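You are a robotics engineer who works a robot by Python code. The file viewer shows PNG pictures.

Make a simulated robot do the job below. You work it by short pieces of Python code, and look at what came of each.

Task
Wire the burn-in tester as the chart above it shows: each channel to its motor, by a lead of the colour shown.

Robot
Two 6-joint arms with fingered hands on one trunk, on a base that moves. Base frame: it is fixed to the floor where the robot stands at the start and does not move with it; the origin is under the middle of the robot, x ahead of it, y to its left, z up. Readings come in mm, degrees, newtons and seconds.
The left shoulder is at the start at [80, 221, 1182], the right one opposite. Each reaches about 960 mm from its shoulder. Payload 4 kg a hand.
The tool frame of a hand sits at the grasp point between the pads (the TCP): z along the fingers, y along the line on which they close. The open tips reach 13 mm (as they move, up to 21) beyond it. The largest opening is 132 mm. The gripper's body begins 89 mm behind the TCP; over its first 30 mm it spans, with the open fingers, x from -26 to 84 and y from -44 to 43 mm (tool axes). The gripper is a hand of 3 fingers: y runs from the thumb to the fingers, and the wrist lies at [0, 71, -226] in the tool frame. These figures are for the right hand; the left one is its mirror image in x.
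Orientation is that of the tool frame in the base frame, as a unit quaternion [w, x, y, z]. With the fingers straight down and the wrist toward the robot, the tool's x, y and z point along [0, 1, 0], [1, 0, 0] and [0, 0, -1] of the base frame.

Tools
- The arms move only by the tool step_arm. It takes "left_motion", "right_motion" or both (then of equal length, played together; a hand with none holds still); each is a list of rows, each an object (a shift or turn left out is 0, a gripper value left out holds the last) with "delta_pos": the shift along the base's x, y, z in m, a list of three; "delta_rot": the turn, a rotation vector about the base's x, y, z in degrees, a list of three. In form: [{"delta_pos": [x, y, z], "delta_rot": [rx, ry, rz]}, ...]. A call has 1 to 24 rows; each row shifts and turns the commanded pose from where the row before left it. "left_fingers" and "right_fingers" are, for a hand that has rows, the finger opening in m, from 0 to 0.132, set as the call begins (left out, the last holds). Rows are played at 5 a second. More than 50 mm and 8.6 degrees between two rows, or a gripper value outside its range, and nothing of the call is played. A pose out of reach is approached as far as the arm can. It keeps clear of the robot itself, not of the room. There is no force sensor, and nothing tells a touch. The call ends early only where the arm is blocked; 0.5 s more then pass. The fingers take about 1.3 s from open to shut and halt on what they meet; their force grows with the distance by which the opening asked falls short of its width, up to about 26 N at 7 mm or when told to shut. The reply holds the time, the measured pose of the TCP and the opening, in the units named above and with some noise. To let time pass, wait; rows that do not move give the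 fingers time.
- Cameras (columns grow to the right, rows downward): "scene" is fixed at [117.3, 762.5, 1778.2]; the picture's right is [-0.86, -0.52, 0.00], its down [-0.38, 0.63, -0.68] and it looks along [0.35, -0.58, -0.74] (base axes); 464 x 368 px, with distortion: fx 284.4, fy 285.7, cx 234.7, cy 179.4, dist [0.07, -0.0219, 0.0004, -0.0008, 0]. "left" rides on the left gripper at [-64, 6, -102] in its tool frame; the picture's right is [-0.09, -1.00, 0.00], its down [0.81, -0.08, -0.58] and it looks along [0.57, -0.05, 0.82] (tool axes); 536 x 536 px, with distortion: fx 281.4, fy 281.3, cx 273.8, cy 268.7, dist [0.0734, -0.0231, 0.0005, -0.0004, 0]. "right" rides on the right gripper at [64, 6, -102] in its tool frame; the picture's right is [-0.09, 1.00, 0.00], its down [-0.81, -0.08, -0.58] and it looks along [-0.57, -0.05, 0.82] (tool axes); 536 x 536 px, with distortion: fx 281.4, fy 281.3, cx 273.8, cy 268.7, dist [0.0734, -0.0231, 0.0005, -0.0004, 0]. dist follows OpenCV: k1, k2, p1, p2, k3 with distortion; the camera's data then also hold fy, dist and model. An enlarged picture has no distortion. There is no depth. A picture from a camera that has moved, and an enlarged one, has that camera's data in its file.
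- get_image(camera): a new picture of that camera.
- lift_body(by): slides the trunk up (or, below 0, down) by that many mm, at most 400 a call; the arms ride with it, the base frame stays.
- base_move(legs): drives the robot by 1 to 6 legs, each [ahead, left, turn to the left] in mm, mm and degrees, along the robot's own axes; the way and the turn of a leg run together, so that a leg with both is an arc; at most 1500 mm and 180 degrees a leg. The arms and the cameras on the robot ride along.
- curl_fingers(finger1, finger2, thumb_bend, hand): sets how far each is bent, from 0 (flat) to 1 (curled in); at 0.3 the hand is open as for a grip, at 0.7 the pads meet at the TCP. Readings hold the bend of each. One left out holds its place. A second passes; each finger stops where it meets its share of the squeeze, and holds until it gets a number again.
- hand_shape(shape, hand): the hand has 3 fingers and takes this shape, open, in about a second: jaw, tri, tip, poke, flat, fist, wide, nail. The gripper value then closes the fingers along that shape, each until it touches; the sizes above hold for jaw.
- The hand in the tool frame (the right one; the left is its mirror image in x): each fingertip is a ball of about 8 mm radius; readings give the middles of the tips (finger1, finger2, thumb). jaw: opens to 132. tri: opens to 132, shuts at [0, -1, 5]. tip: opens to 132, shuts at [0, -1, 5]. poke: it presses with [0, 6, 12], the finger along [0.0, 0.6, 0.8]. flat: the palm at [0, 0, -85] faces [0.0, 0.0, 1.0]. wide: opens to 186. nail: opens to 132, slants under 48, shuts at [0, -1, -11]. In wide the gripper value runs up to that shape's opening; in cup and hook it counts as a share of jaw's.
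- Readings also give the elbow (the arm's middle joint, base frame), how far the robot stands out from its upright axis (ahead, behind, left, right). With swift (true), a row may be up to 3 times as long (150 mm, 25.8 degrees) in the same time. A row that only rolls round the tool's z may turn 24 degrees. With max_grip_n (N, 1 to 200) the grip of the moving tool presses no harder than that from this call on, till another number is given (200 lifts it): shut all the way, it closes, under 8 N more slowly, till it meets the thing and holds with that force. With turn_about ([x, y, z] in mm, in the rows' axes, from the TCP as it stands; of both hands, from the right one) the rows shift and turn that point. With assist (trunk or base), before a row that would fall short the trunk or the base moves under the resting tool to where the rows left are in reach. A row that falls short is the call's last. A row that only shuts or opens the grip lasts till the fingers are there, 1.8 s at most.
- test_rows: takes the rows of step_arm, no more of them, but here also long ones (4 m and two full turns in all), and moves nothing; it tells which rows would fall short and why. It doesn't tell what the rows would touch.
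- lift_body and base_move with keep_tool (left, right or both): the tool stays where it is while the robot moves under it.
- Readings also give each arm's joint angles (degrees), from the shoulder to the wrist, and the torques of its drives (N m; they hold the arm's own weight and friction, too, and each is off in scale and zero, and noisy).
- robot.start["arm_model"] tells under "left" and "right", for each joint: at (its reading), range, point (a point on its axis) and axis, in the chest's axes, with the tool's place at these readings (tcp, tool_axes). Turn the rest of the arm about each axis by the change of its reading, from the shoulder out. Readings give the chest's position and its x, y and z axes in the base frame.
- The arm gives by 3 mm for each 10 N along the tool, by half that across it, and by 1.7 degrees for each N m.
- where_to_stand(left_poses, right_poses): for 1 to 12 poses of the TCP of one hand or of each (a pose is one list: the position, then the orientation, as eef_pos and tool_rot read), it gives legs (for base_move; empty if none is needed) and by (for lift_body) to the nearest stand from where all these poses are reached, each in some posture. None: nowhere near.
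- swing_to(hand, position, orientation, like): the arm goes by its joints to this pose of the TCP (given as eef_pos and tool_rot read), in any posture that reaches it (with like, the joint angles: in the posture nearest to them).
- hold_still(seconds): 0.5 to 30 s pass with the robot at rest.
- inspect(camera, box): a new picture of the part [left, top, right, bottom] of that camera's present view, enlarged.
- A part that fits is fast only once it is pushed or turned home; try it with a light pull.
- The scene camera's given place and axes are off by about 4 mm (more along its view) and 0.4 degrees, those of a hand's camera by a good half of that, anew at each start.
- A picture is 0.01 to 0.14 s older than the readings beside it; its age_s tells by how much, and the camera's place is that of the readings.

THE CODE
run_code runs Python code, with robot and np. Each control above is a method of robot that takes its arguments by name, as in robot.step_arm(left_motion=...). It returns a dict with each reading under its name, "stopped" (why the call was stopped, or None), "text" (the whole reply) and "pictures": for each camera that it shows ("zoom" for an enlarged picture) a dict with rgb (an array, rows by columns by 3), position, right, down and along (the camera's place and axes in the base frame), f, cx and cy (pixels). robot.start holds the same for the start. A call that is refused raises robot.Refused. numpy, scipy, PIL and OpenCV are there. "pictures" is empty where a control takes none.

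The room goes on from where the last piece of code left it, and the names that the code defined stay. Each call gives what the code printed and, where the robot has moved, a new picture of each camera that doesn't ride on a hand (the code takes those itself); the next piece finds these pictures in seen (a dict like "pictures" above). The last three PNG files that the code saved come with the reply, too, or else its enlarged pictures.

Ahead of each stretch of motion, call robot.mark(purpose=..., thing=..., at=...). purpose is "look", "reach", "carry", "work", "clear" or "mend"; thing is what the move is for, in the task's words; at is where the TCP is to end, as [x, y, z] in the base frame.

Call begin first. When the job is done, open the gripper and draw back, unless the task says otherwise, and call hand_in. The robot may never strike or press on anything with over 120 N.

Request:
begin()

```text
The code runs in /workdir/runs/start0.
time: 0.0
left_eef_pos: [531.7, 687.3, 791.7]
left_tool_rot: [-0.003, 0.685, 0.685, 0.248]
left_gripper_width: 132.0
left_shape: jaw
left_bend: [0.3, 0.3, 0.3]
left_fingertips: [[-12.2, 73.5, 5.5], [11.2, 74.2, 4.6], [-0.3, -74.6, 4.0]]
left_joint angles: [41.0, 37.2, 0.0, 77.6, -30.4, -115.3, -47.0]
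left_joint torques: [1.26, 26.96, -0.13, 5.63, -0.39, 0.09, 0.29]
left_elbow: [273.7, 389.3, 904.0]
right_eef_pos: [261.0, -218.2, 1242.5]
right_tool_rot: [0.001, 0.708, 0.707, 0.0]
right_gripper_width: 131.9
right_shape: jaw
right_bend: [0.3, 0.3, 0.3]
right_fingertips: [[11.9, 73.2, 5.5], [-12.0, 74.0, 4.9], [0.5, -75.3, 4.5]]
right_joint angles: [-0.3, 79.3, 0.0, 129.0, -0.3, 111.9, 0.2]
right_joint torques: [0.17, 16.62, -0.02, -3.08, 0.02, -0.6, -0.21]
right_elbow: [455.4, -219.9, 1150.4]
trunk travel left (down, up): [-435.0, 405.0]
robot x, y, heading: [2.3, 0.6, -0.1]
stands out: [616.0, 290.0, 706.0, 292.0]
chest position: [3.2, 1.3, 1182.6]
chest axes: [[1.0, 0.0, -0.0029], [0.0, 1.0, -0.0011], [0.0029, 0.0011, 1.0]]
at 0 s; pictures: scene
```

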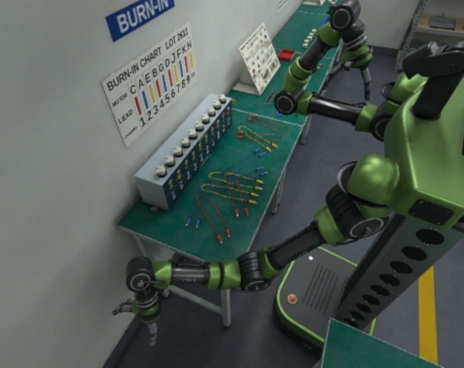

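```python
import numpy as np, cv2, json
from PIL import Image
print(robot.start.keys())
print(robot.start['arm_model'])
def save(p,name,scale=1):
    im=Image.fromarray(p['rgb'])
    if scale!=1: im=im.resize((int(im.width*scale),int(im.height*scale)),Image.LANCZOS)
    im.save(name)
r=robot.inspect(camera='scene',box=[95,15,215,155]); save(r['pictures']['zoom'],'a.png'); print(r['text']); print({k:v for k,v in r['pictures']['zoom'].items() if k!='rgb'}, r['pictures']['zoom']['rgb'].shape)
r=robot.inspect(camera='scene',box=[125,85,245,215]); save(r['pictures']['zoom'],'b.png')
r=robot.inspect(camera='scene',box=[175,105,305,255]); save(r['pictures']['zoom'],'c.png')
```

```text
dict_keys(['stopped', 'text', 'time', 'left_eef_pos', 'left_tool_rot', 'left_gripper_width', 'left_shape', 'left_bend', 'left_fingertips', 'left_joint angles', 'left_joint torques', 'left_elbow', 'right_eef_pos', 'right_tool_rot', 'right_gripper_width', 'right_shape', 'right_bend', 'right_fingertips', 'right_joint angles', 'right_joint torques', 'right_elbow', 'trunk travel left (down, up)', 'robot x, y, heading', 'stands out', 'chest position', 'chest axes', 'pictures', 'arm_model'])
{'left': {'at': [41.0, 37.2, 0.0, 77.62, -30.36, -115.33, -46.99], 'range': [[-107.0, 107.0], [-66.0, 124.0], [0.0, 0.0], [2.0, 147.0], [-164.0, 164.0], [-115.0, 115.0], [-172.0, 172.0]], 'point': [[76.2, 219.4, 104.2], [76.5, 219.5, 0.6], [128.1, 264.3, -88.8], [271.3, 388.4, -274.4], [358.3, 464.0, -262.5], [517.3, 602.4, -164.3], [493.3, 623.8, -226.4]], 'axis': [[-0.0029, -0.0011, 1.0], [0.656, -0.7548, 0.0011], [0.0, 0.0, 0.0], [0.656, -0.7548, 0.0011], [-0.6838, -0.5949, -0.4225], [0.7275, -0.5115, -0.4572], [0.343, -0.3059, 0.8881]], 'slides': [False, False, False, False, False, False, False], 'tcp': [527.6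, 684.9, -385.6], 'tool_axes': [[-0.0618, 0.9361, 0.3463], [0.9385, -0.0636, 0.3394], [0.3397, 0.346, -0.8746]]}, 'right': {'at': [-0.33, 79.26, 0.0, 129.04, -0.26, 111.94, 0.15], 'range': [[-107.0, 107.0], [-66.0, 124.0], [0.0, 0.0], [2.0, 147.0], [-164.0, 164.0], [-115.0, 115.0], [-172.0, 172.0]], 'point': [[76.2, -222.2, 103.7], [76.5, -222.1, 0.1], [187.1, -221.5, -20.5], [452.1, -219.9, -31.4], [433.3, -220.1, 82.9], [322.5, -221.0, 287.4], [277.9, -220.9, 233.5]], 'axis': [[0.0029, 0.0011, -1.0], [0.0058, -1.0, -0.0011], [0.0, 0.0, 0.0], [0.0058, -1.0, -0.0011], [-0.4766, -0.0037, 0.8791], [0.0018, -1.0, -0.0032], [-0.6373, 0.0013, -0.7706]], 'slides': [False, False, False, False, False, False, False], 'tcp': [253.4, -220.6, 61.3], 'tool_axes': [[0.0002, 1.0, 0.0015], [1.0, -0.0002, 0.0071], [0.0071, 0.0015, -1.0]]}}
2.74 times; it has an f, cx and cy of its own
{'position': array([ 117.3,  762.5, 1778.2]), 'right': array([-0.8567, -0.5158,  0.    ]), 'down': array([-0.3804,  0.6319, -0.6752]), 'along': array([ 0.3483, -0.5785, -0.7376]), 'f': 778.7, 'cx': 446.3, 'cy': 439.3, 'age_s': 0.028} (374, 464, 3)
at 0 s; pictures: a.png, b.png, c.png
```

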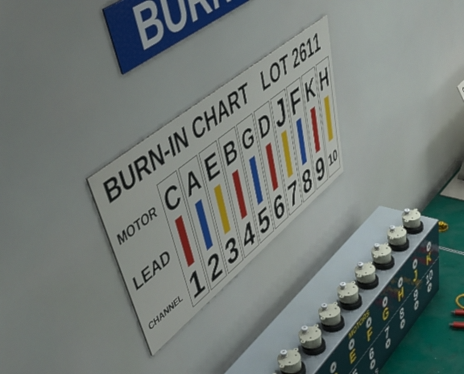

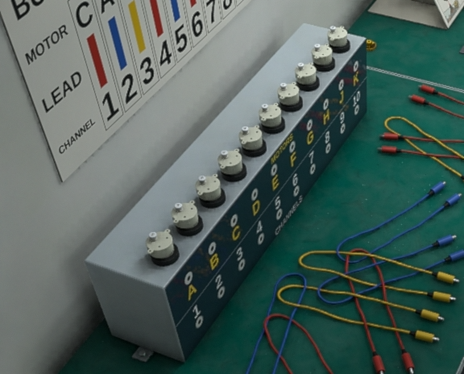

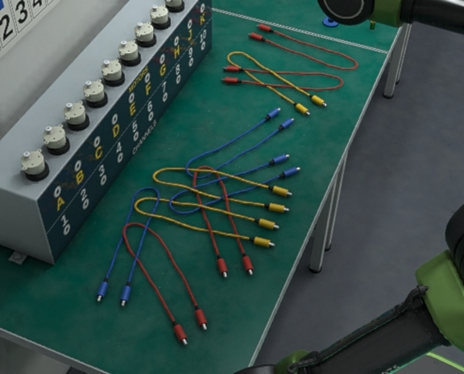

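```python
r=robot.inspect(camera='scene',box=[125,35,200,130]); save(r['pictures']['zoom'],'a.png',2)
r=robot.get_image(camera='right'); save(r['pictures']['right'],'b.png',2); R0=r['pictures']['right'];print({k:v for k,v in R0.items() if k!='rgb'})
r=robot.get_image(camera='left'); save(r['pictures']['left'],'c.png',2)
```

```text
{'position': array([ 266.7, -153.4, 1343.2]), 'right': array([ 9.956e-01, -9.370e-02, -3.000e-04]), 'down': array([-0.0764, -0.8139,  0.5759]), 'along': array([-0.0541, -0.5733, -0.8175]), 'f': 281.4, 'cx': 273.8, 'cy': 268.7, 'fy': 281.3, 'dist': array([ 0.0734, -0.0231,  0.0005, -0.0004,  0.    ]), 'model': 'radial', 'age_s': 0.034}
at 0 s; pictures: a.png, b.png, c.png
```

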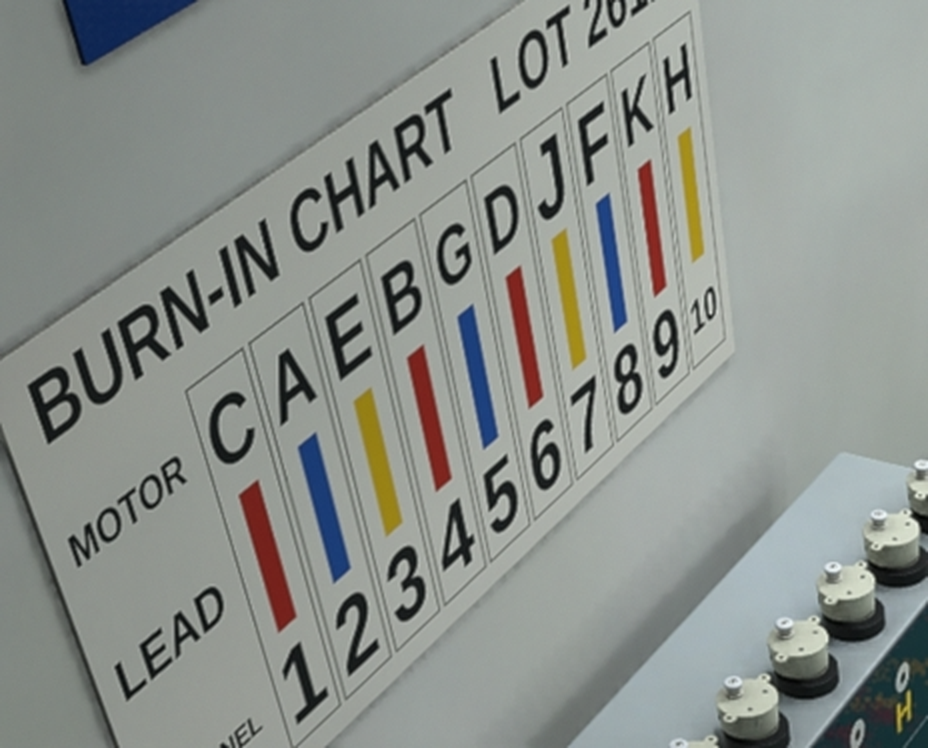

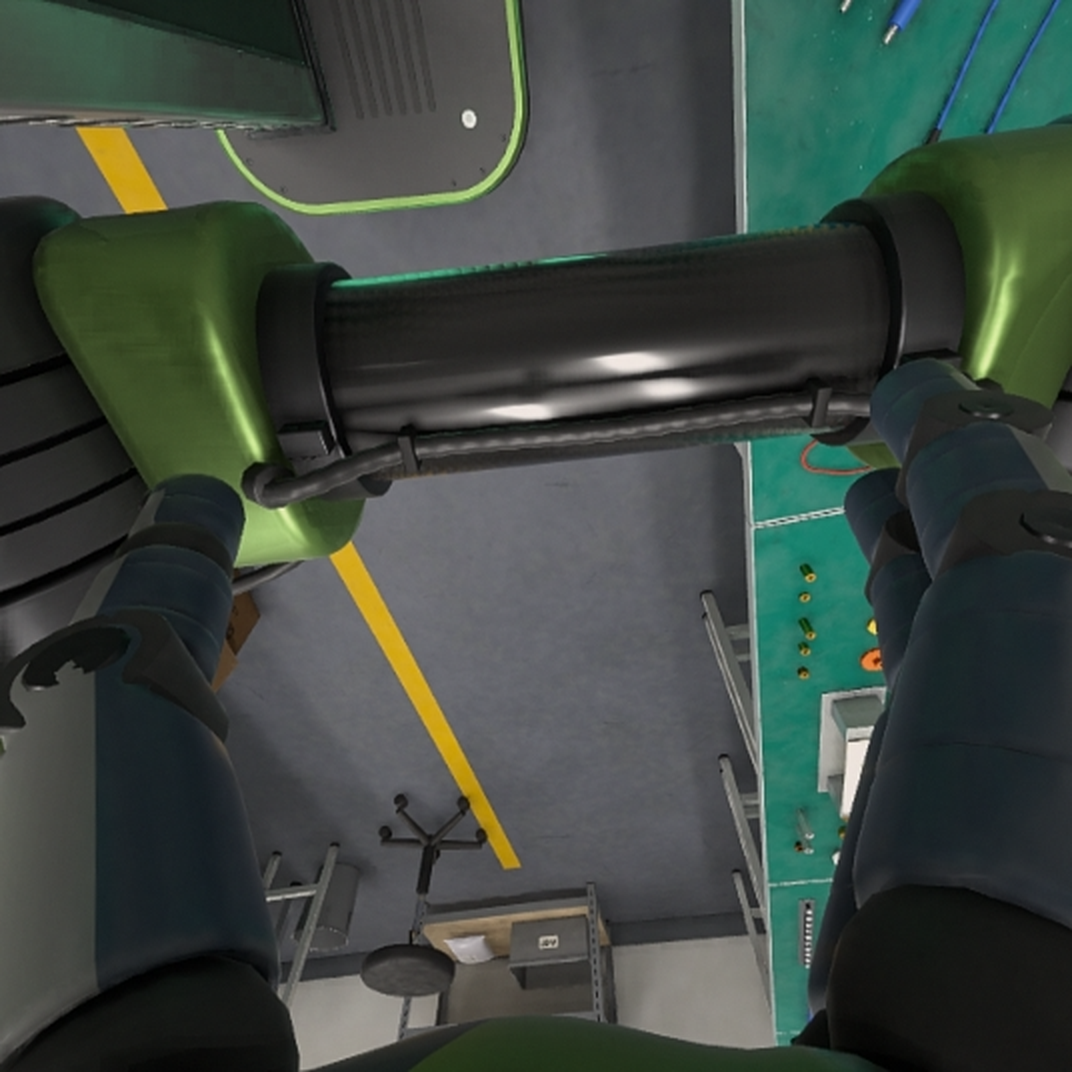

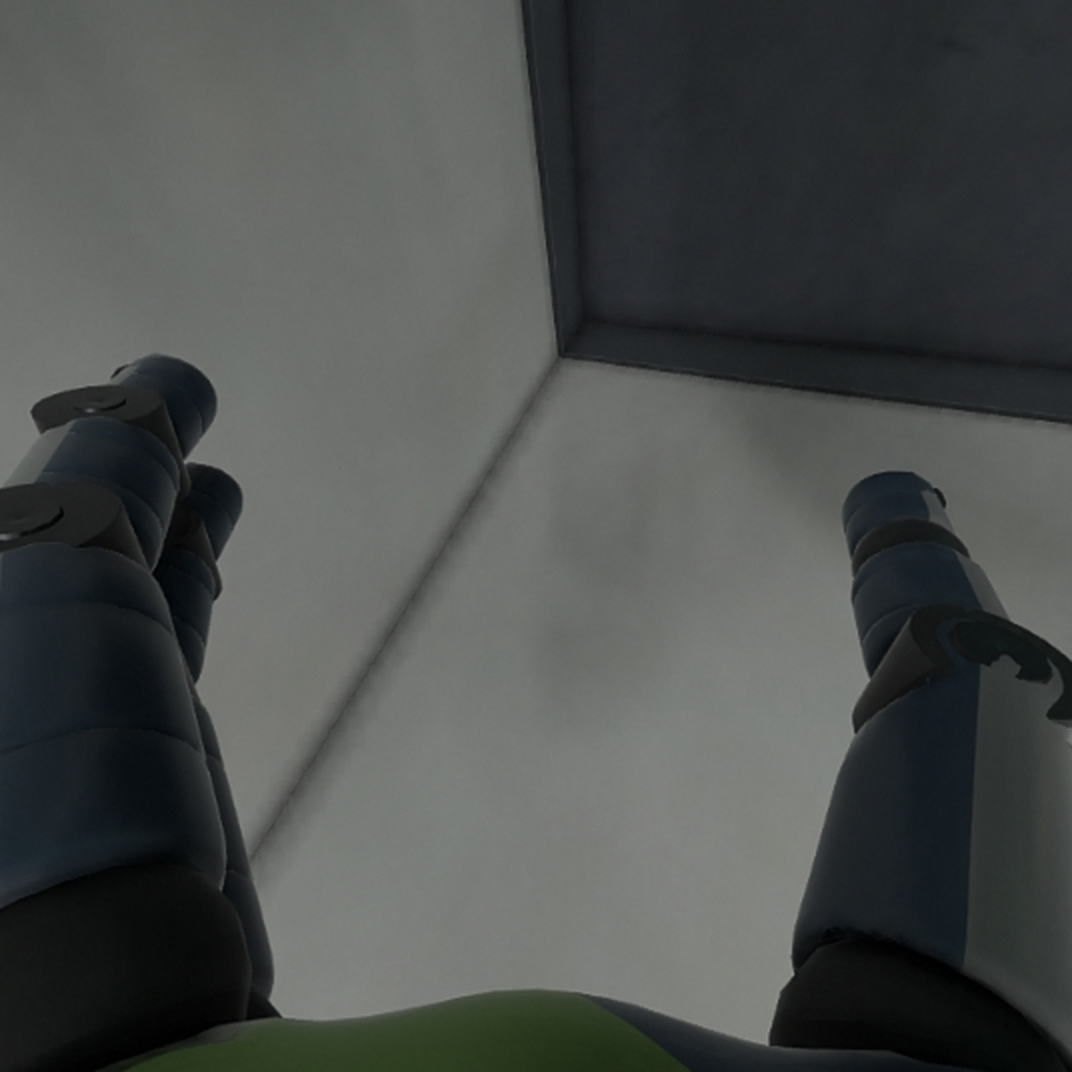

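```python
def ray(p,u,v):
    x=(u-p['cx'])/p['f']; y=(v-p['cy'])/p.get('fy',p['f'])
    if 'dist' in p and p['dist'] is not None:
        K=np.array([[p['f'],0,p['cx']],[0,p.get('fy',p['f']),p['cy']],[0,0,1.]])
        x,y=cv2.undistortPointsIter(np.array([[[u,v]]],float),K,np.array(p['dist'],float),None,None,(3,50,1e-9))[0,0]
    d=np.array(p['along'])+x*np.array(p['right'])+y*np.array(p['down'])
    return np.array(p['position'],float), d/np.linalg.norm(d)
def onz(p,u,v,z):
    o,d=ray(p,u,v); return o+d*(z-o[2])/d[2]
def onplane(p,u,v,P0,n):
    o,d=ray(p,u,v); return o+d*np.dot(np.array(P0)-o,n)/np.dot(d,n)
def proj(p,X):
    X=np.atleast_2d(np.array(X,float))-np.array(p['position'])
    c=np.stack([X@np.array(p['right']),X@np.array(p['down']),X@np.array(p['along'])],1)
    x=c[:,0]/c[:,2]; y=c[:,1]/c[:,2]
    if 'dist' in p and p['dist'] is not None:
        k1,k2,p1,p2,k3=p['dist']; r2=x*x+y*y; s=1+k1*r2+k2*r2*r2+k3*r2**3
        x,y=x*s+2*p1*x*y+p2*(r2+2*x*x), y*s+p1*(r2+2*y*y)+2*p2*x*y
    return np.stack([p['f']*x+p['cx'],p.get('fy',p['f'])*y+p['cy']],1)
def tri(obs):
    A=np.zeros((3,3));b=np.zeros(3);rs=[]
    for p,u,v in obs:
        o,d=ray(p,u,v);M=np.eye(3)-np.outer(d,d);A+=M;b+=M@o;rs.append((o,M))
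    X=np.linalg.solve(A,b)
    return X,[float(np.linalg.norm(M@(X-o))) for o,M in rs]
Z={}
for n,box in dict(a=[178,190,258,253],b=[205,150,285,213],c=[225,105,305,168]).items():
    Z[n]=robot.inspect(camera='scene',box=box)['pictures']['zoom']; save(Z[n],n+'.png',2)
```

```text
at 0 s; pictures: a.png, b.png, c.png
```

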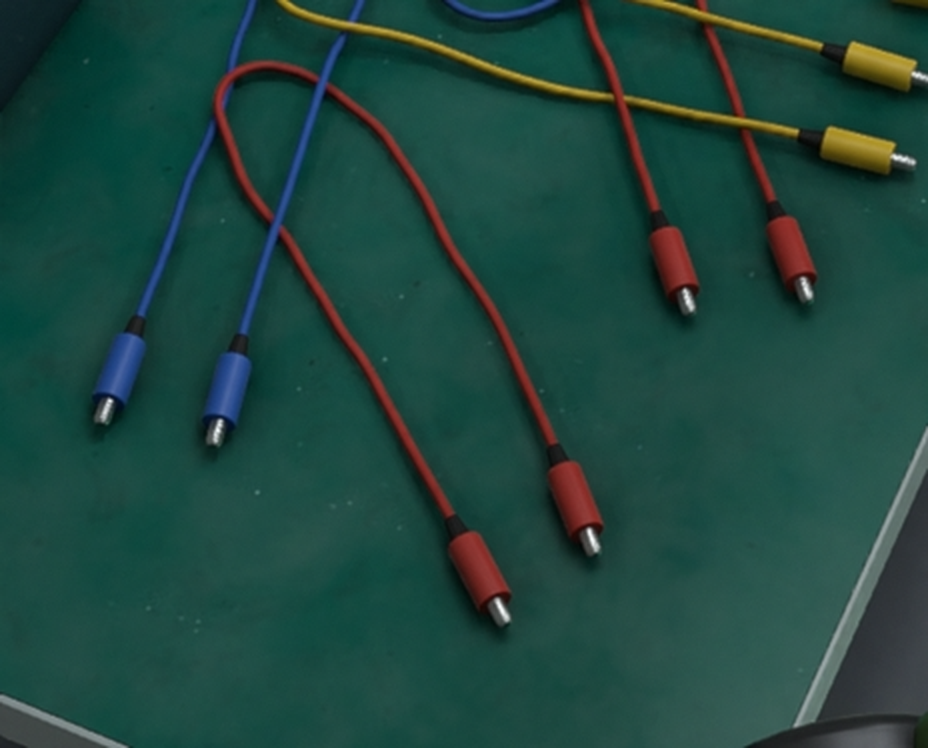

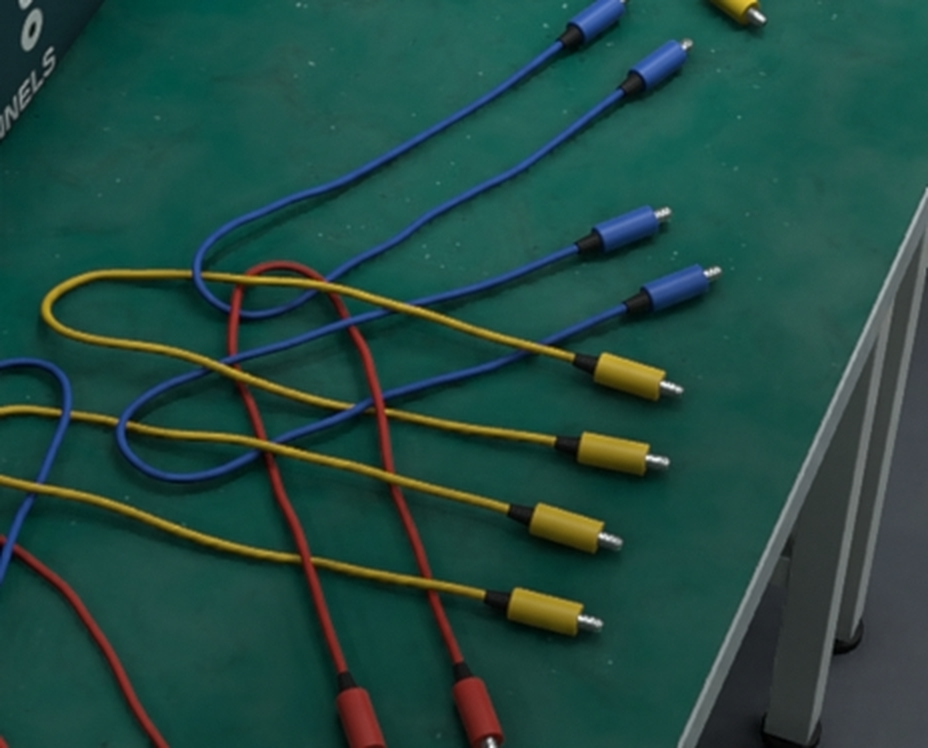

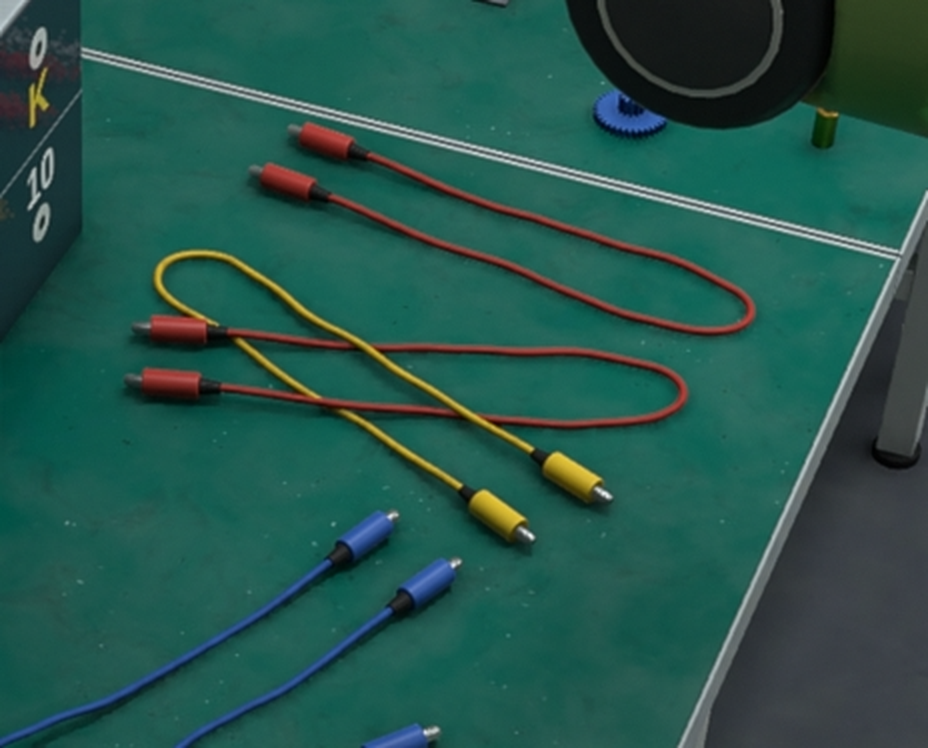

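```python
for n,box in dict(d=[140,150,210,215],e=[180,95,250,160]).items():
    Z[n]=robot.inspect(camera='scene',box=box)['pictures']['zoom']; save(Z[n],n+'.png',2)
Z['f']=robot.inspect(camera='right',box=[400,0,536,100])['pictures']['zoom']; save(Z['f'],'f.png',2)
```

```text
at 0 s; pictures: d.png, e.png, f.png
```

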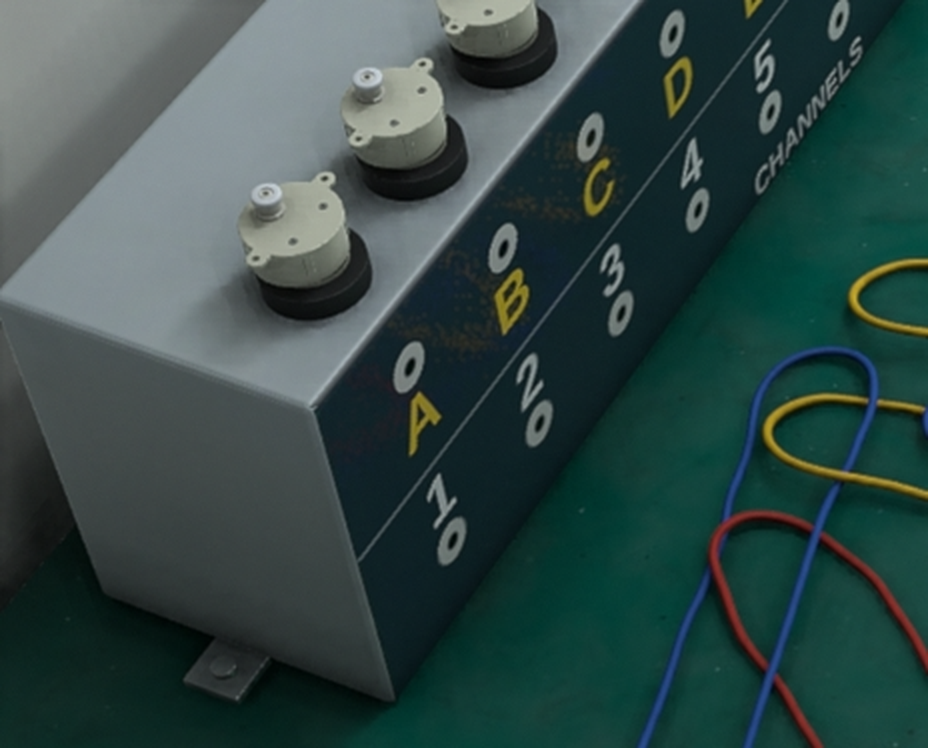

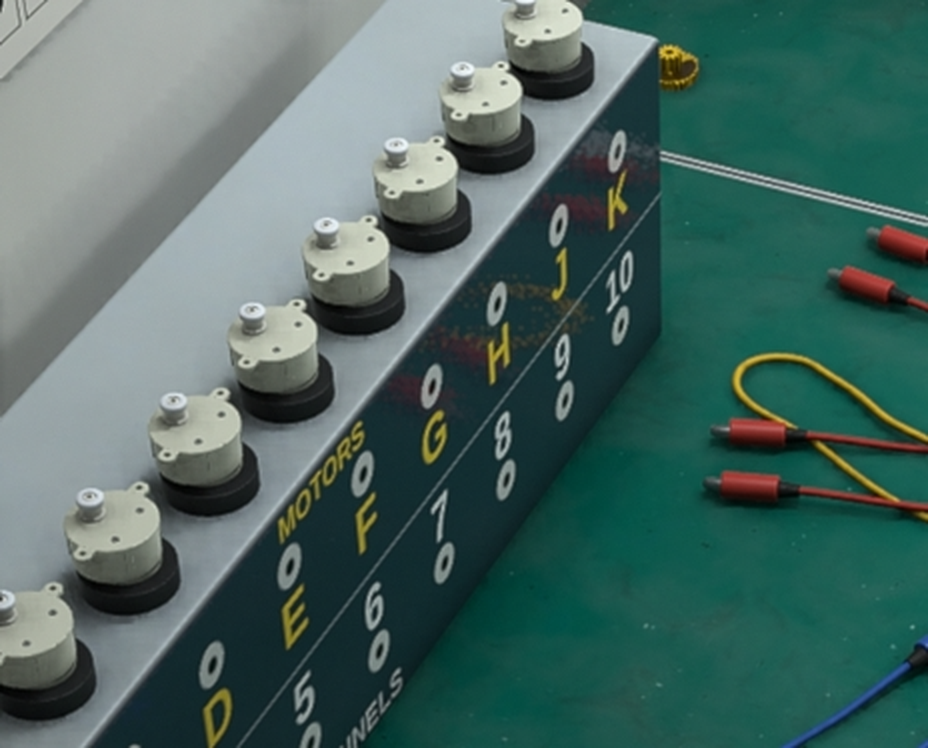

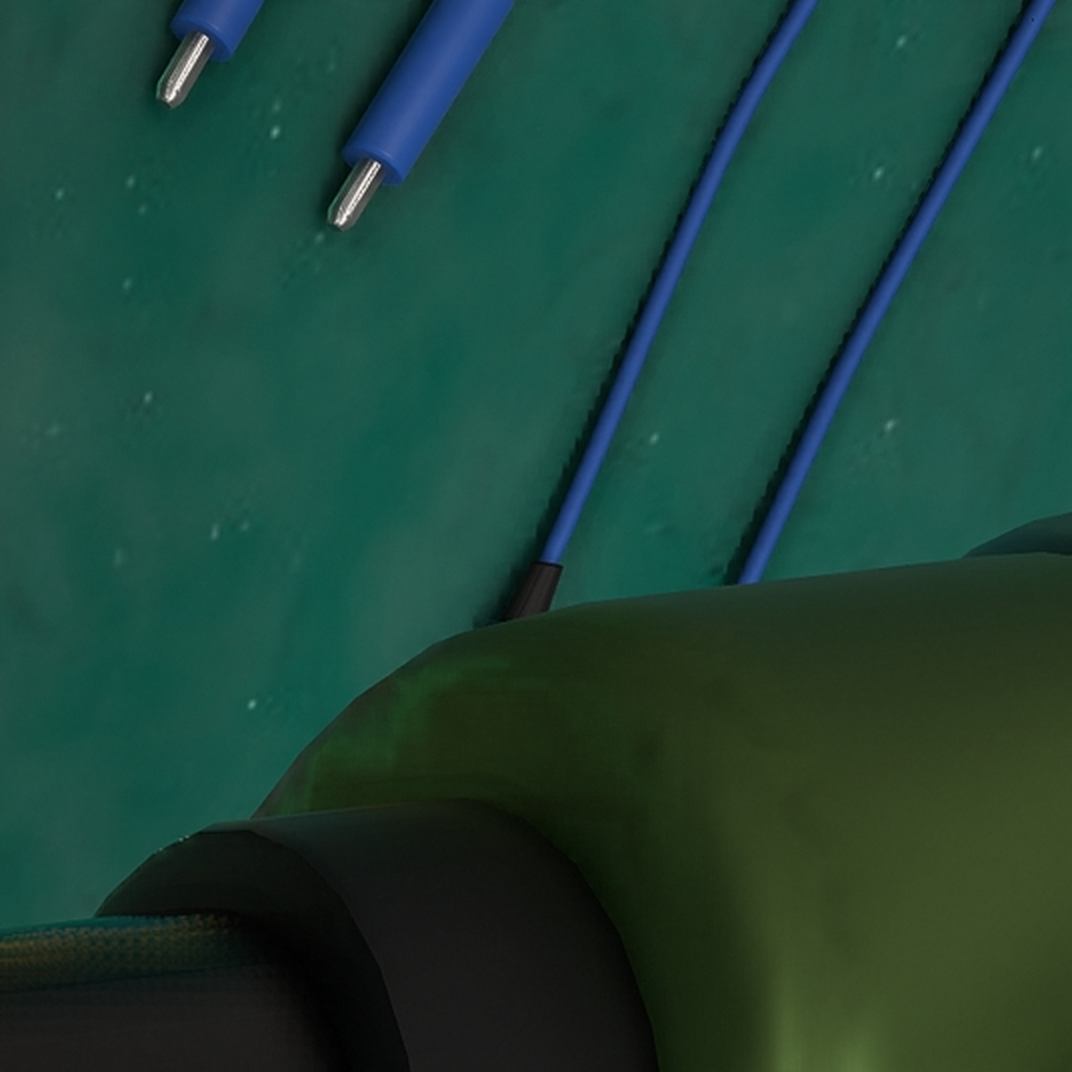

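```python
def h(u): return u/2-0.25
def O(n,u,v): return (Z[n],h(u),h(v))
print(tri([O('b',720,270),O('f',168,103)]))
print(tri([O('b',670,213),O('f',338,226)]))
print(tri([O('b',621,92),O('f',549,564)]))
# table seam at front edge
print(tri([O('c',898,258),(R0,h(752),h(526))]))
```

```text
(array([ 468.03727663, -111.46415153,  812.9588085 ]), [2.2319510052121507, 2.231951005212103])
(array([ 500.65270582, -130.62416648,  812.54428879]), [2.368244516411944, 2.3682445164119144])
(array([ 551.11448427, -183.86796111,  813.44974487]), [1.9278650291746917, 1.9278650291746406])
(array([ 461.06526362, -533.74640213,  807.14737957]), [2.587773264714029, 2.5877732647142384])
at 0 s; pictures: none, as the robot has not moved
```

```python
np.set_printoptions(precision=1,suppress=True,linewidth=150)
ZT=805
def oz(n,u,v,z): return onz(*O(n,u,v),z)
# plug: tip, front of barrel, back of barrel
plugs0={
'B1a':('a',(103,425),(108,401),(131,338)),'B1b':('a',(214,445),(218,422),(237,358)),
'R1a':('a',(503,624),(494,599),(463,538)),'R1b':('a',(594,553),(586,529),(563,466)),
'R2a':('a',(689,314),(683,288),(663,231)),'R2b':('a',(808,302),(802,277),(781,221)),
'Y1a':('b',(602,625),(580,620),(511,604)),'Y1b':('b',(622,544),(601,538),(533,519)),
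'Y2a':('b',(669,464),(647,460),(580,448)),'Y2b':('b',(683,391),(661,386),(598,368)),
'B2a':('b',(721,270),(703,276),(647,298)),'B2b':('b',(671,212),(652,218),(597,238)),
'B3a':('c',(461,561),(449,570),(408,597)),'B3b':('c',(398,513),(387,521),(346,549)),
'Y3a':('c',(535,541),(519,531),(475,500)),'Y3b':('c',(612,500),(595,489),(549,463)),
'R3a':('c',(124,380),(143,382),(200,386)),'R3b':('c',(133,328),(151,329),(207,332)),
'R4a':('c',(248,171),(264,176),(313,190)),'R4b':('c',(288,130),(304,135),(351,149)),
}
P0={}
for k,(n,t,f,b) in plugs0.items():
    T,F,B=[oz(n,*q,ZT+7) for q in (t,f,b)]
    d=T-B
    P0[k]=dict(tip=T,f=F,b=B,c=(F+B)/2,yaw=np.degrees(np.arctan2(d[1],d[0])))
    print(k,T,(F+B)/2,'yaw %.0f'%P0[k]['yaw'],'pin %.1f barrel %.1f'%(np.linalg.norm(T-F),np.linalg.norm(F-B)))
A=oz('d',394,700,ZT);B=oz('e',660,333,ZT);print('box front bottom',A,B,'back',oz('d',105,592,ZT))
dirv=(B-A)/np.linalg.norm(B-A); n=np.cross(dirv,[0,0,1]);print(n*100)
for nm,(k,u,v) in dict(A=('d',408,367),B=('d',503,248),C=('d',590,137),D=('d',672,33),E=('e',290,567),F=('e',362,474),G=('e',431,386),H=('e',497,303),J=('e',558,225),K=('e',617,150),c1=('d',451,540),c2=('d',539,423),c3=('d',621,313),c4=('d',697,209),c5=('d',769,112),c6=('e',378,651),c7=('e',444,563),c8=('e',505,479),c9=('e',564,400),c10=('e',620,326),top=('d',312,407),top2=('e',657,40)).items():
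    print(nm,onplane(*O(k,u,v),A,n))
S0=robot.start['pictures']['scene']
for q in [(118,224),(222,289),(305,124)]: print(onz(S0,*q,ZT))
```

```text
B1a [608.2 318.2 812. ] [617.3 296.8 812. ] yaw 112 pin 9.8 barrel 26.9
B1b [570.6 305.  812. ] [580.  284.3 812. ] yaw 113 pin 9.3 barrel 26.8
R1a [448.1 312.  812. ] [466.4 298.6 812. ] yaw 145 pin 9.9 barrel 25.8
R1b [436.5 273.8 812. ] [453.6 258.8 812. ] yaw 139 pin 9.7 barrel 26.1
R2a [458.8 174.  812. ] [475.9 156.5 812. ] yaw 135 pin 11.4 barrel 26.2
R2b [425.2 147.7 812. ] [441.7 130.5 812. ] yaw 135 pin 11.0 barrel 25.8
Y1a [421.6  73.4 812. ] [442.4  78.8 812. ] yaw -165 pin 8.3 barrel 26.3
Y1b [433.3  35.6 812. ] [454.6  39.6 812. ] yaw -169 pin 8.3 barrel 26.9
Y2a [436.3  -8.8 812. ] [456.9  -2.3 812. ] yaw -162 pin 8.6 barrel 26.2
Y2b [448.8 -45.1 812. ] [470.3 -40.9 812. ] yaw -169 pin 8.9 barrel 26.0
B2a [ 465.7 -111.8  812. ] [477.3 -93.7 812. ] yaw -122 pin 8.3 barrel 26.4
B2b [ 498.2 -130.9  812. ] [ 510.3 -112.8  812. ] yaw -123 pin 8.8 barrel 25.9
B3a [ 537.7 -227.4  812. ] [ 543.1 -207.4  812. ] yaw -106 pin 8.0 barrel 25.4
B3b [ 575.6 -241.   812. ] [ 580.6 -221.2  812. ] yaw -104 pin 7.4 barrel 26.2
Y3a [ 516.  -255.6  812. ] [ 537.7 -262.   812. ] yaw 163 pin 9.2 barrel 27.0
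Y3b [ 498.8 -297.4  812. ] [ 520.9 -302.8  812. ] yaw 167 pin 10.0 barrel 25.7
R3a [ 725.8 -257.5  812. ] [ 705.7 -266.3  812. ] yaw 24 pin 8.8 barrel 26.2
R3b [ 741.7 -292.2  812. ] [ 722.4 -301.7  812. ] yaw 26 pin 8.4 barrel 26.1
R4a [ 756.3 -426.8  812. ] [ 734.5 -428.5  812. ] yaw 5 pin 8.8 barrel 26.2
R4b [ 756.1 -467.   812. ] [ 734.5 -468.2  812. ] yaw 3 pin 8.9 barrel 25.6
box front bottom [721.  294.2 805. ] [ 806.6 -352.   805. ] back [846.1 311.4 805. ]
[-99.1 -13.1   0. ]
A [727.5 244.8 935.6]
B [735.8 182.6 935.1]
C [743.9 121.6 935.4]
D [752.   60.4 935.5]
E [760.2  -1.4 934.4]
F [768.2 -61.9 935.2]
G [ 776.3 -123.2  935.5]
H [ 784.5 -185.1  935.3]
J [ 792.5 -245.6  935.6]
K [ 800.7 -307.3  935.8]
c1 [727.5 244.8 841.1]
c2 [735.7 182.9 840.4]
c3 [743.9 121.4 840.2]
c4 [751.9  60.7 840.9]
c5 [760.   -0.1 841. ]
c6 [768.1 -61.4 840.6]
c7 [ 776.3 -123.3  840.2]
c8 [ 784.3 -183.8  841.1]
c9 [ 792.5 -245.4  840.9]
c10 [ 800.6 -306.8  840.1]
top [721.1 293.5 966. ]
top2 [ 806.5 -351.6  966.1]
[853.4 447.6 805. ]
[353.9 453.3 805. ]
[ 455.5 -562.6  805. ]
at 0 s; pictures: none, as the robot has not moved
```

```python
for n,box in dict(g=[100,250,190,355],h=[300,0,400,105],i=[200,200,464,368]).items():
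    Z[n]=robot.inspect(camera='scene',box=box)['pictures']['zoom']; save(Z[n],n+'.png',2)
```

```text
at 0 s; pictures: g.png, h.png, i.png
```

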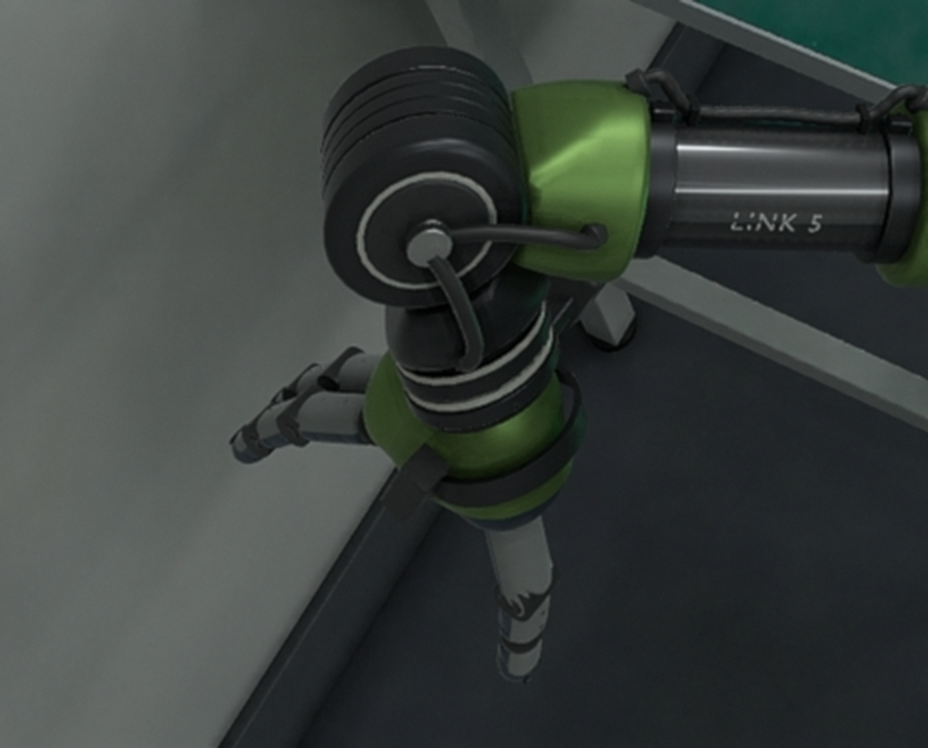

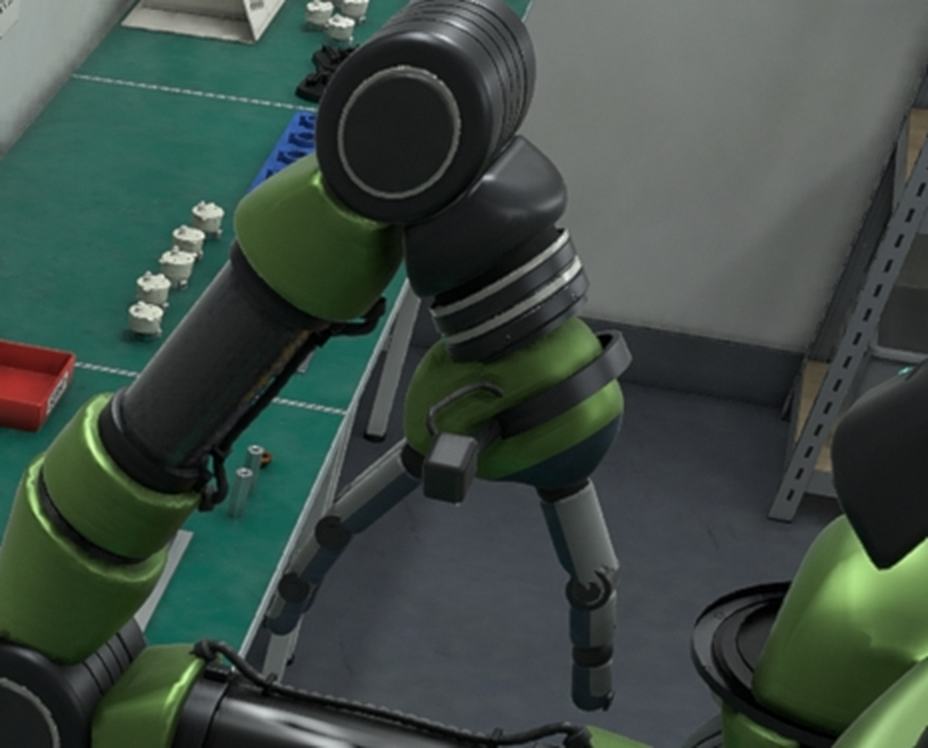

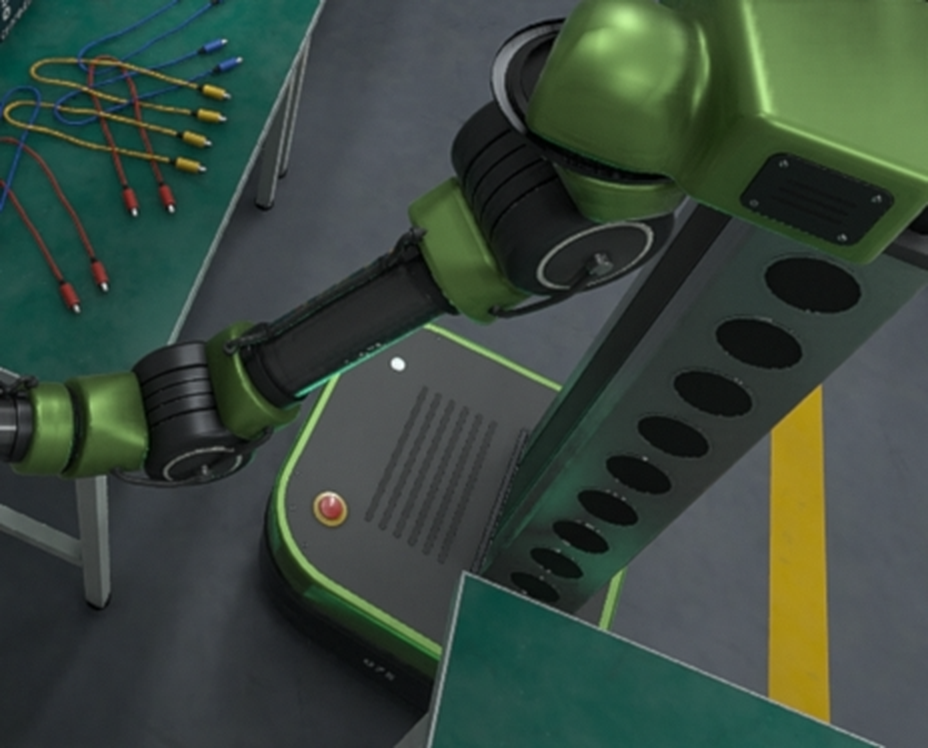

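```python
from scipy.spatial.transform import Rotation as Rot, Slerp
from scipy.optimize import least_squares
AM=robot.start['arm_model']
def rod(a,th):
    a=np.array(a,float);a/=np.linalg.norm(a);K=np.array([[0,-a[2],a[1]],[a[2],0,-a[0]],[-a[1],a[0],0]])
    return np.eye(3)+np.sin(th)*K+(1-np.cos(th))*K@K
JI=[0,1,3,4,5,6]
def fk(hand,q,pts=False):
    m=AM[hand];R=np.eye(3);t=np.zeros(3);P=[]
    for i,j in enumerate(JI):
        p=np.array(m['point'][j]);P.append(R@p+t)
        Rj=rod(m['axis'][j],np.radians(q[i]-m['at'][j]))
        t=R@(p-Rj@p)+t;R=R@Rj
    T=np.array(m['tool_axes']).T
    out=(R@np.array(m['tcp'])+t,R@T)
    return out+(np.array(P),) if pts else out
def q2R(q): return Rot.from_quat([q[1],q[2],q[3],q[0]]).as_matrix()
def R2q(R):
    q=Rot.from_matrix(R).as_quat();return [float(q[3]),float(q[0]),float(q[1]),float(q[2])]
st=robot.start
for hnd in ('left','right'):
    q=np.array(st[hnd+'_joint angles'])[JI];p,R=fk(hnd,q)
    print(p+st['chest position'],st[hnd+'_eef_pos']);print((R*100).round(0),(q2R(st[hnd+'_tool_rot'])*100).round(0))
LIM={h_:np.array(AM[h_]['range'])[JI] for h_ in AM}
def ik(hand,pos,R,chest,q0,Rc=np.eye(3)):
    pc=Rc.T@(np.array(pos)-chest);Rt=Rc.T@R
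    def f(q):
        p,Rr=fk(hand,q);return np.r_[p-pc,200*Rot.from_matrix(Rr@Rt.T).as_rotvec()]
    s=least_squares(f,np.clip(q0,LIM[hand][:,0]+.01,LIM[hand][:,1]-.01),bounds=(LIM[hand][:,0],LIM[hand][:,1]),max_nfev=40)
    return s.x,np.linalg.norm(s.fun)
def toolR(hand,yaw,tilt=0,camside='cable',roll=0):
    # plug axis a (toward pin) horizontal with given yaw; tilt>0: fingers lean toward the pin
    y=np.radians(yaw);a=np.array([np.cos(y),np.sin(y),0]);dn=np.array([0,0,-1.])
    t=np.radians(tilt);z=dn*np.cos(t)+a*np.sin(t);fw=a*np.cos(t)-dn*np.sin(t)
    s=(1 if hand=='right' else -1)*(-1 if camside=='cable' else 1)
    x=s*fw;R=np.stack([x,np.cross(z,x),z],1)
    return rod(a,np.radians(roll))@R
def allik(hand,pos,R,chest):
    sols=[]
    for q5 in (-120,0,120):
        for q6 in (-60,60):
            for q7 in (-100,100):
                q,e=ik(hand,pos,R,chest,np.array([0,60,70,q5,q6,q7],float))
                if e<1 and not any(np.abs(q-s).max()<3 for s in sols): sols.append(q)
    return sols
import time
for hand in ('right','left'):
  for cz in (1182,1400):
    for pos in ([705,245,840],[745,-30,840],[780,-307,840],[780,-307,935]):
        t0=time.time();s=allik(hand,pos,toolR(hand,7.5,10),np.array([3,1,cz]))
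        print(hand,cz,pos,[x.round(0).tolist() for x in s])
```

```text
[530.7 686.4 796.9] [531.7, 687.3, 791.7]
[[ -6.  94.  34.]
 [ 94.  -6.  35.]
 [ 35.  34. -87.]] [[ -6.  94.  34.]
 [ 94.  -6.  34.]
 [ 34.  34. -88.]]
[ 256.5 -219.4 1244.2] [261.0, -218.2, 1242.5]
[[   0.  100.    1.]
 [ 100.   -0.    0.]
 [   0.    1. -100.]] [[   0.  100.    0.]
 [ 100.   -0.   -0.]
 [  -0.    0. -100.]]
right 1182 [705, 245, 840] []
right 1182 [745, -30, 840] [[-23.0, 55.0, 51.0, -43.0, -105.0, -83.0], [-23.0, 55.0, 51.0, 137.0, 105.0, 97.0]]
right 1182 [780, -307, 840] [[2.0, 52.0, 58.0, -38.0, -92.0, -103.0], [2.0, 52.0, 58.0, 142.0, 92.0, 77.0]]
right 1182 [780, -307, 935] [[2.0, 58.0, 62.0, -39.0, -100.0, -110.0], [2.0, 58.0, 62.0, 141.0, 100.0, 70.0]]
right 1400 [705, 245, 840] []
right 1400 [745, -30, 840] []
right 1400 [780, -307, 840] []
right 1400 [780, -307, 935] [[2.0, 49.0, 42.0, -39.0, -78.0, -92.0], [2.0, 49.0, 42.0, 141.0, 78.0, 88.0]]
left 1182 [705, 245, 840] [[-5.0, 42.0, 77.0, -45.0, -112.0, -94.0], [-5.0, 42.0, 77.0, 135.0, 112.0, 86.0]]
left 1182 [745, -30, 840] []
left 1182 [780, -307, 840] []
left 1182 [780, -307, 935] []
left 1400 [705, 245, 840] [[-5.0, 38.0, 47.0, -41.0, -87.0, -71.0], [-5.0, 38.0, 47.0, 139.0, 87.0, 109.0]]
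left 1400 [745, -30, 840] []
left 1400 [780, -307, 840] []
left 1400 [780, -307, 935] []
at 0 s; pictures: none, as the robot has not moved
```

```python
def sang(a,b,n):
    a=a-n*(a@n);b=b-n*(b@n);return np.degrees(np.arctan2(np.cross(a,b)@n,a@b))
def wrap(a): return (a+180)%360-180
KM={}
for hand in AM:
    m=AM[hand];P=np.array(m['point']);Ax=np.array(m['axis']);Ax[JI]/=np.linalg.norm(Ax[JI],axis=1)[:,None]
    T=Rot.from_matrix(np.array(m['tool_axes']).T).as_matrix()
    KM[hand]=dict(P=P,A=Ax,T=T,w=T.T@(P[5]-np.array(m['tcp'])),at=np.array(m['at']))
    print(KM[hand]['w'],(T.T@Ax[6]*100))
def aik(hand,pos,R,chest,head=0):
    k=KM[hand];P=k['P'];A=k['A'];at=k['at']
    Rc=rod([0,0,1],np.radians(head))
    p=Rc.T@(np.array(pos)-chest);R=Rc.T@R
    W=p+R@k['w']
    fwd=np.cross(A[1],[0,0,1.]);fwd*=np.sign(fwd@(P[3]-P[1]))
    d1=sang(fwd,W-P[1],A[0]);R1=rod(A[0],np.radians(d1))
    W1=R1.T@(W-P[1]);u=P[3]-P[1];v=P[5]-P[3];L1=np.linalg.norm(u);L2=np.linalg.norm(v);D=np.linalg.norm(W1)
    c=(D*D-L1*L1-L2*L2)/(2*L1*L2)
    if abs(c)>1: return None
    cur=sang(u,v,A[3]);d4=np.sign(cur)*np.degrees(np.arccos(c))-cur
    R4=rod(A[3],np.radians(d4));d2=sang(u+R4@v,W1,A[1]);R2=rod(A[1],np.radians(d2))
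    Ra=R1@R2@R4;M=Ra.T@R@k['T'].T
    t=M@A[6];cur6=sang(A[4],A[6],A[5]);b=np.degrees(np.arccos(np.clip(t@A[4],-1,1)))
    out=[]
    for s in (1,-1):
        d6=s*b-cur6;R6=rod(A[5],np.radians(d6));d5=sang(R6@A[6],t,A[4]);R5=rod(A[4],np.radians(d5))
        N=(R5@R6).T@M;d7=sang(A[5],N@A[5],A[6])
        out.append(wrap(at[JI]+np.array([d1,d2,d4,d5,d6,d7])))
    elbow=Rc@(P[1]+R1@R2@u)+chest
    return out,elbow
def margin(hand,q): return min((q-LIM[hand][:,0]).min(),(LIM[hand][:,1]-q).min())
print(aik('right',[745,-30,840],toolR('right',7.5,10),np.array([3,1,1182])))
print(aik('left',[705,245,840],toolR('left',7.5,10),np.array([3,1,1182])))
ys=[245,120,0,-123,-245,-307]
for hand in ('right','left'):
 for cx in (3,100,180):
  for cz in (1182,1300,1420):
    row=[]
    for z in (840,935):
      for y in ys:
        r=aik(hand,[760-0.1325*y-20,y,z],toolR(hand,7.5,10),np.array([cx,1,cz]))
        row.append('  --' if r is None else '%4.0f'%max(margin(hand,q) for q in r[0]))
      row.append('|')
    print(hand,cx,cz,''.join(row))
```

```text
[   0.    70.7 -225.6] [  0.   64.3 -76.6]
[  -0.    70.7 -225.6] [  0.  -64.3  76.6]
([array([-22.5,  55.1,  51.4, 137.4, 104.7,  96.6]), array([ -22.5,   55.1,   51.4,  -42.6, -104.7,  -83.4])], array([ 384.3,  -94.7, 1000. ]))
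([array([ -4.9,  42.1,  76.6, 135.1, 111.8,  85.9]), array([  -4.9,   42.1,   76.6,  -44.9, -111.8,  -94.1])], array([358.7, 197. , 930.4]))
right 3 1182   --  --  10  12  19  23|  --  --   2   5  11  15|
right 3 1300   --  --  23  25  32  37|  --  --  12  15  21  25|
right 3 1420   --  --  --  --  --  --|  --  --  --  29  35  35|
right 100 1182   --  -4  -3   1   8  12|  -1 -11 -10  -6  -0   3|
right 100 1300   --   8   8  13  20  25|  --  -2  -1   3  10  14|
right 100 1420   --  --  24  28  35  40|  --  12  11  16  23  28|
right 180 1182  -10 -14 -11  -6   2   6| -17 -20 -18 -13  -7  -4|
right 180 1300    5  -2  -0   6  15  20|  -7 -12  -9  -3   4   9|
right 180 1420   --  14  14  21  30  35|  11   1   3   9  18  23|
left 3 1182    3   1   5  --  --  --|  -4  -6  -3  --  --  --|
left 3 1300   15  13  --  --  --  --|   6   3   8  --  --  --|
left 3 1420   32  --  --  --  --  --|  18  16  --  --  --  --|
left 100 1182   -5 -10 -11  -4  --  --| -12 -16 -18 -13  --  --|
left 100 1300    7   1   1  --  --  --|  -3  -8  -9  -2  --  --|
left 100 1420   21  16  19  --  --  --|  10   4   4  --  --  --|
left 180 1182  -10 -16 -19 -17  --  --| -17 -22 -25 -24  --  --|
left 180 1300    3  -5  -8  -5  --  --|  -7 -14 -17 -15  --  --|
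left 180 1420   17   9   7  --  --  --|   6  -2  -6  -1  --  --|
at 0 s; pictures: none, as the robot has not moved
```

```python
print('other bench corner',onz(*O('i',465,573),805),onz(*O('i',928,755),805),onz(*O('i',425,748),805))
print('table leg',oz('i',97,603,0),oz('i',265,205,0))
names=[k for k in P0 if k[-1]=='a']
print('                    ',' '.join('%4s'%k for k in names))
def feas(hand,pos,R,ch,head=0):
    r=aik(hand,pos,R,np.array(ch,float),head)
    return None if r is None else max(margin(hand,q) for q in r[0])
for hand in ('right','left'):
 for cx,cy in ((3,0),(80,0),(80,150),(0,200),(80,-150)):
  for cz in (1300,1400):
    row=[]
    for k in names:
        m=feas(hand,P0[k]['c'],toolR(hand,P0[k]['yaw'],5),[cx,cy,cz]);row.append('  --' if m is None else '%4.0f'%m)
    row.append('|')
    for z in (840,935):
      for y in ys:
        m=feas(hand,[760-0.1325*y-20,y,z],toolR(hand,7.5,10),[cx,cy,cz]);row.append('  --' if m is None else '%4.0f'%m)
      row.append('|')
    print('%5s %4d %4d %4d'%(hand,cx,cy,cz),' '.join(row))
```

```text
other bench corner [ 11.4 350.  805. ] [-352.2  292.3  805. ] [ -4.3 496.2 805. ]
table leg [414.6 357.4   0. ] [ 525.6 -488.2    0. ]
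                      B1a  R1a  R2a  Y1a  Y2a  B2a  B3a  Y3a  R3a  R4a
right    3    0 1300   --   -5   -6   15    6  -22  -30    7   34   40 |   --   --   22   25   32   37 |   --   --   12   15   21   25 |
right    3    0 1400   --   -2   -4   28   18   -9  -14   19   47   -- |   --   --   --   --   --   -- |   --   --   19   26   33   37 |
right   80    0 1300   26   -4   -3   16    7  -24  -35    3   28   31 |   --   12   11   15   22   26 |   --    1    1    5   12   16 |
right   80    0 1400   15   -4   -4   29   20  -11  -20   15   41   44 |   --   --   24   27   35   39 |   --   13   11   15   23   27 |
right   80  150 1300   11   -2    4    2   -8  -35  -35   -7   37   45 |    8    9   14   22   32   37 |   -2   -1    5   12   21   26 |
right   80  150 1400   14    1    8   15    4  -20  -19    6   51   -- |   23   21   26   35   45   44 |    8    9   15   23   32   38 |
right    0  200 1300    2    9   15   -3  -11  -33  -27   -1   46   -- |   21   20   25   34   32   -- |    8   10   15   23   34   33 |
right    0  200 1400    2   15   21    9    1  -18  -10   12   29   -- |   --   19   32   22   --   -- |   22   21   26   35   30   -- |
right   80 -150 1300   --    5    8   28   20  -10  -27   16   20   20 |   --   --   --   13   16   19 |   --   --    7    3    6    9 |
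right   80 -150 1400   --   --   10   42   33    2  -13   29   32   33 |   --   --   --   18   29   32 |   --   --   --   14   16   19 |
 left    3    0 1300  -20  -27  -21   18   26   -2   24   36   --   -- |   15   13   --   --   --   -- |    6    3    8   --   --   -- |
 left    3    0 1400    2  -13   -8   31   39   -2   30   --   --   -- |   29   --   --   --   --   -- |   16   14   --   --   --   -- |
 left   80    0 1300  -30  -31  -23   19   27    5   28   32   --   -- |    9    3    3   --   --   -- |   -1   -6   -7   --   --   -- |
 left   80    0 1400  -14  -16  -10   33   38    6   34   40   --   -- |   20   16   20   --   --   -- |    9    4    4   --   --   -- |
 left   80  150 1300  -26  -18   -9   23   15   18   43   --   --   -- |    1    2   --   --   --   -- |   -8   -9   --   --   --   -- |
 left   80  150 1400  -11   -5    3   31   21   22   --   --   --   -- |   13   18   --   --   --   -- |    1    2   --   --   --   -- |
 left    0  200 1300  -14  -12   -4   26   19   16   --   --   --   -- |   11   --   --   --   --   -- |   -0   --   --   --   --   -- |
 left    0  200 1400   --    1    8   34   27   20   --   --   --   -- |   --   --   --   --   --   -- |   12   --   --   --   --   -- |
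 left   80 -150 1300  -25  -35  -34    1   13   -1   14   17   --   -- |   19   11    6    6   --   -- |    9    2   -3   -5    6   -- |
 left   80 -150 1400   -8  -20  -19   14   26    3   17   29   --   -- |   31   23   18   23   --   -- |   20   12    7    6   --   -- |
at 0 s; pictures: none, as the robot has not moved
```

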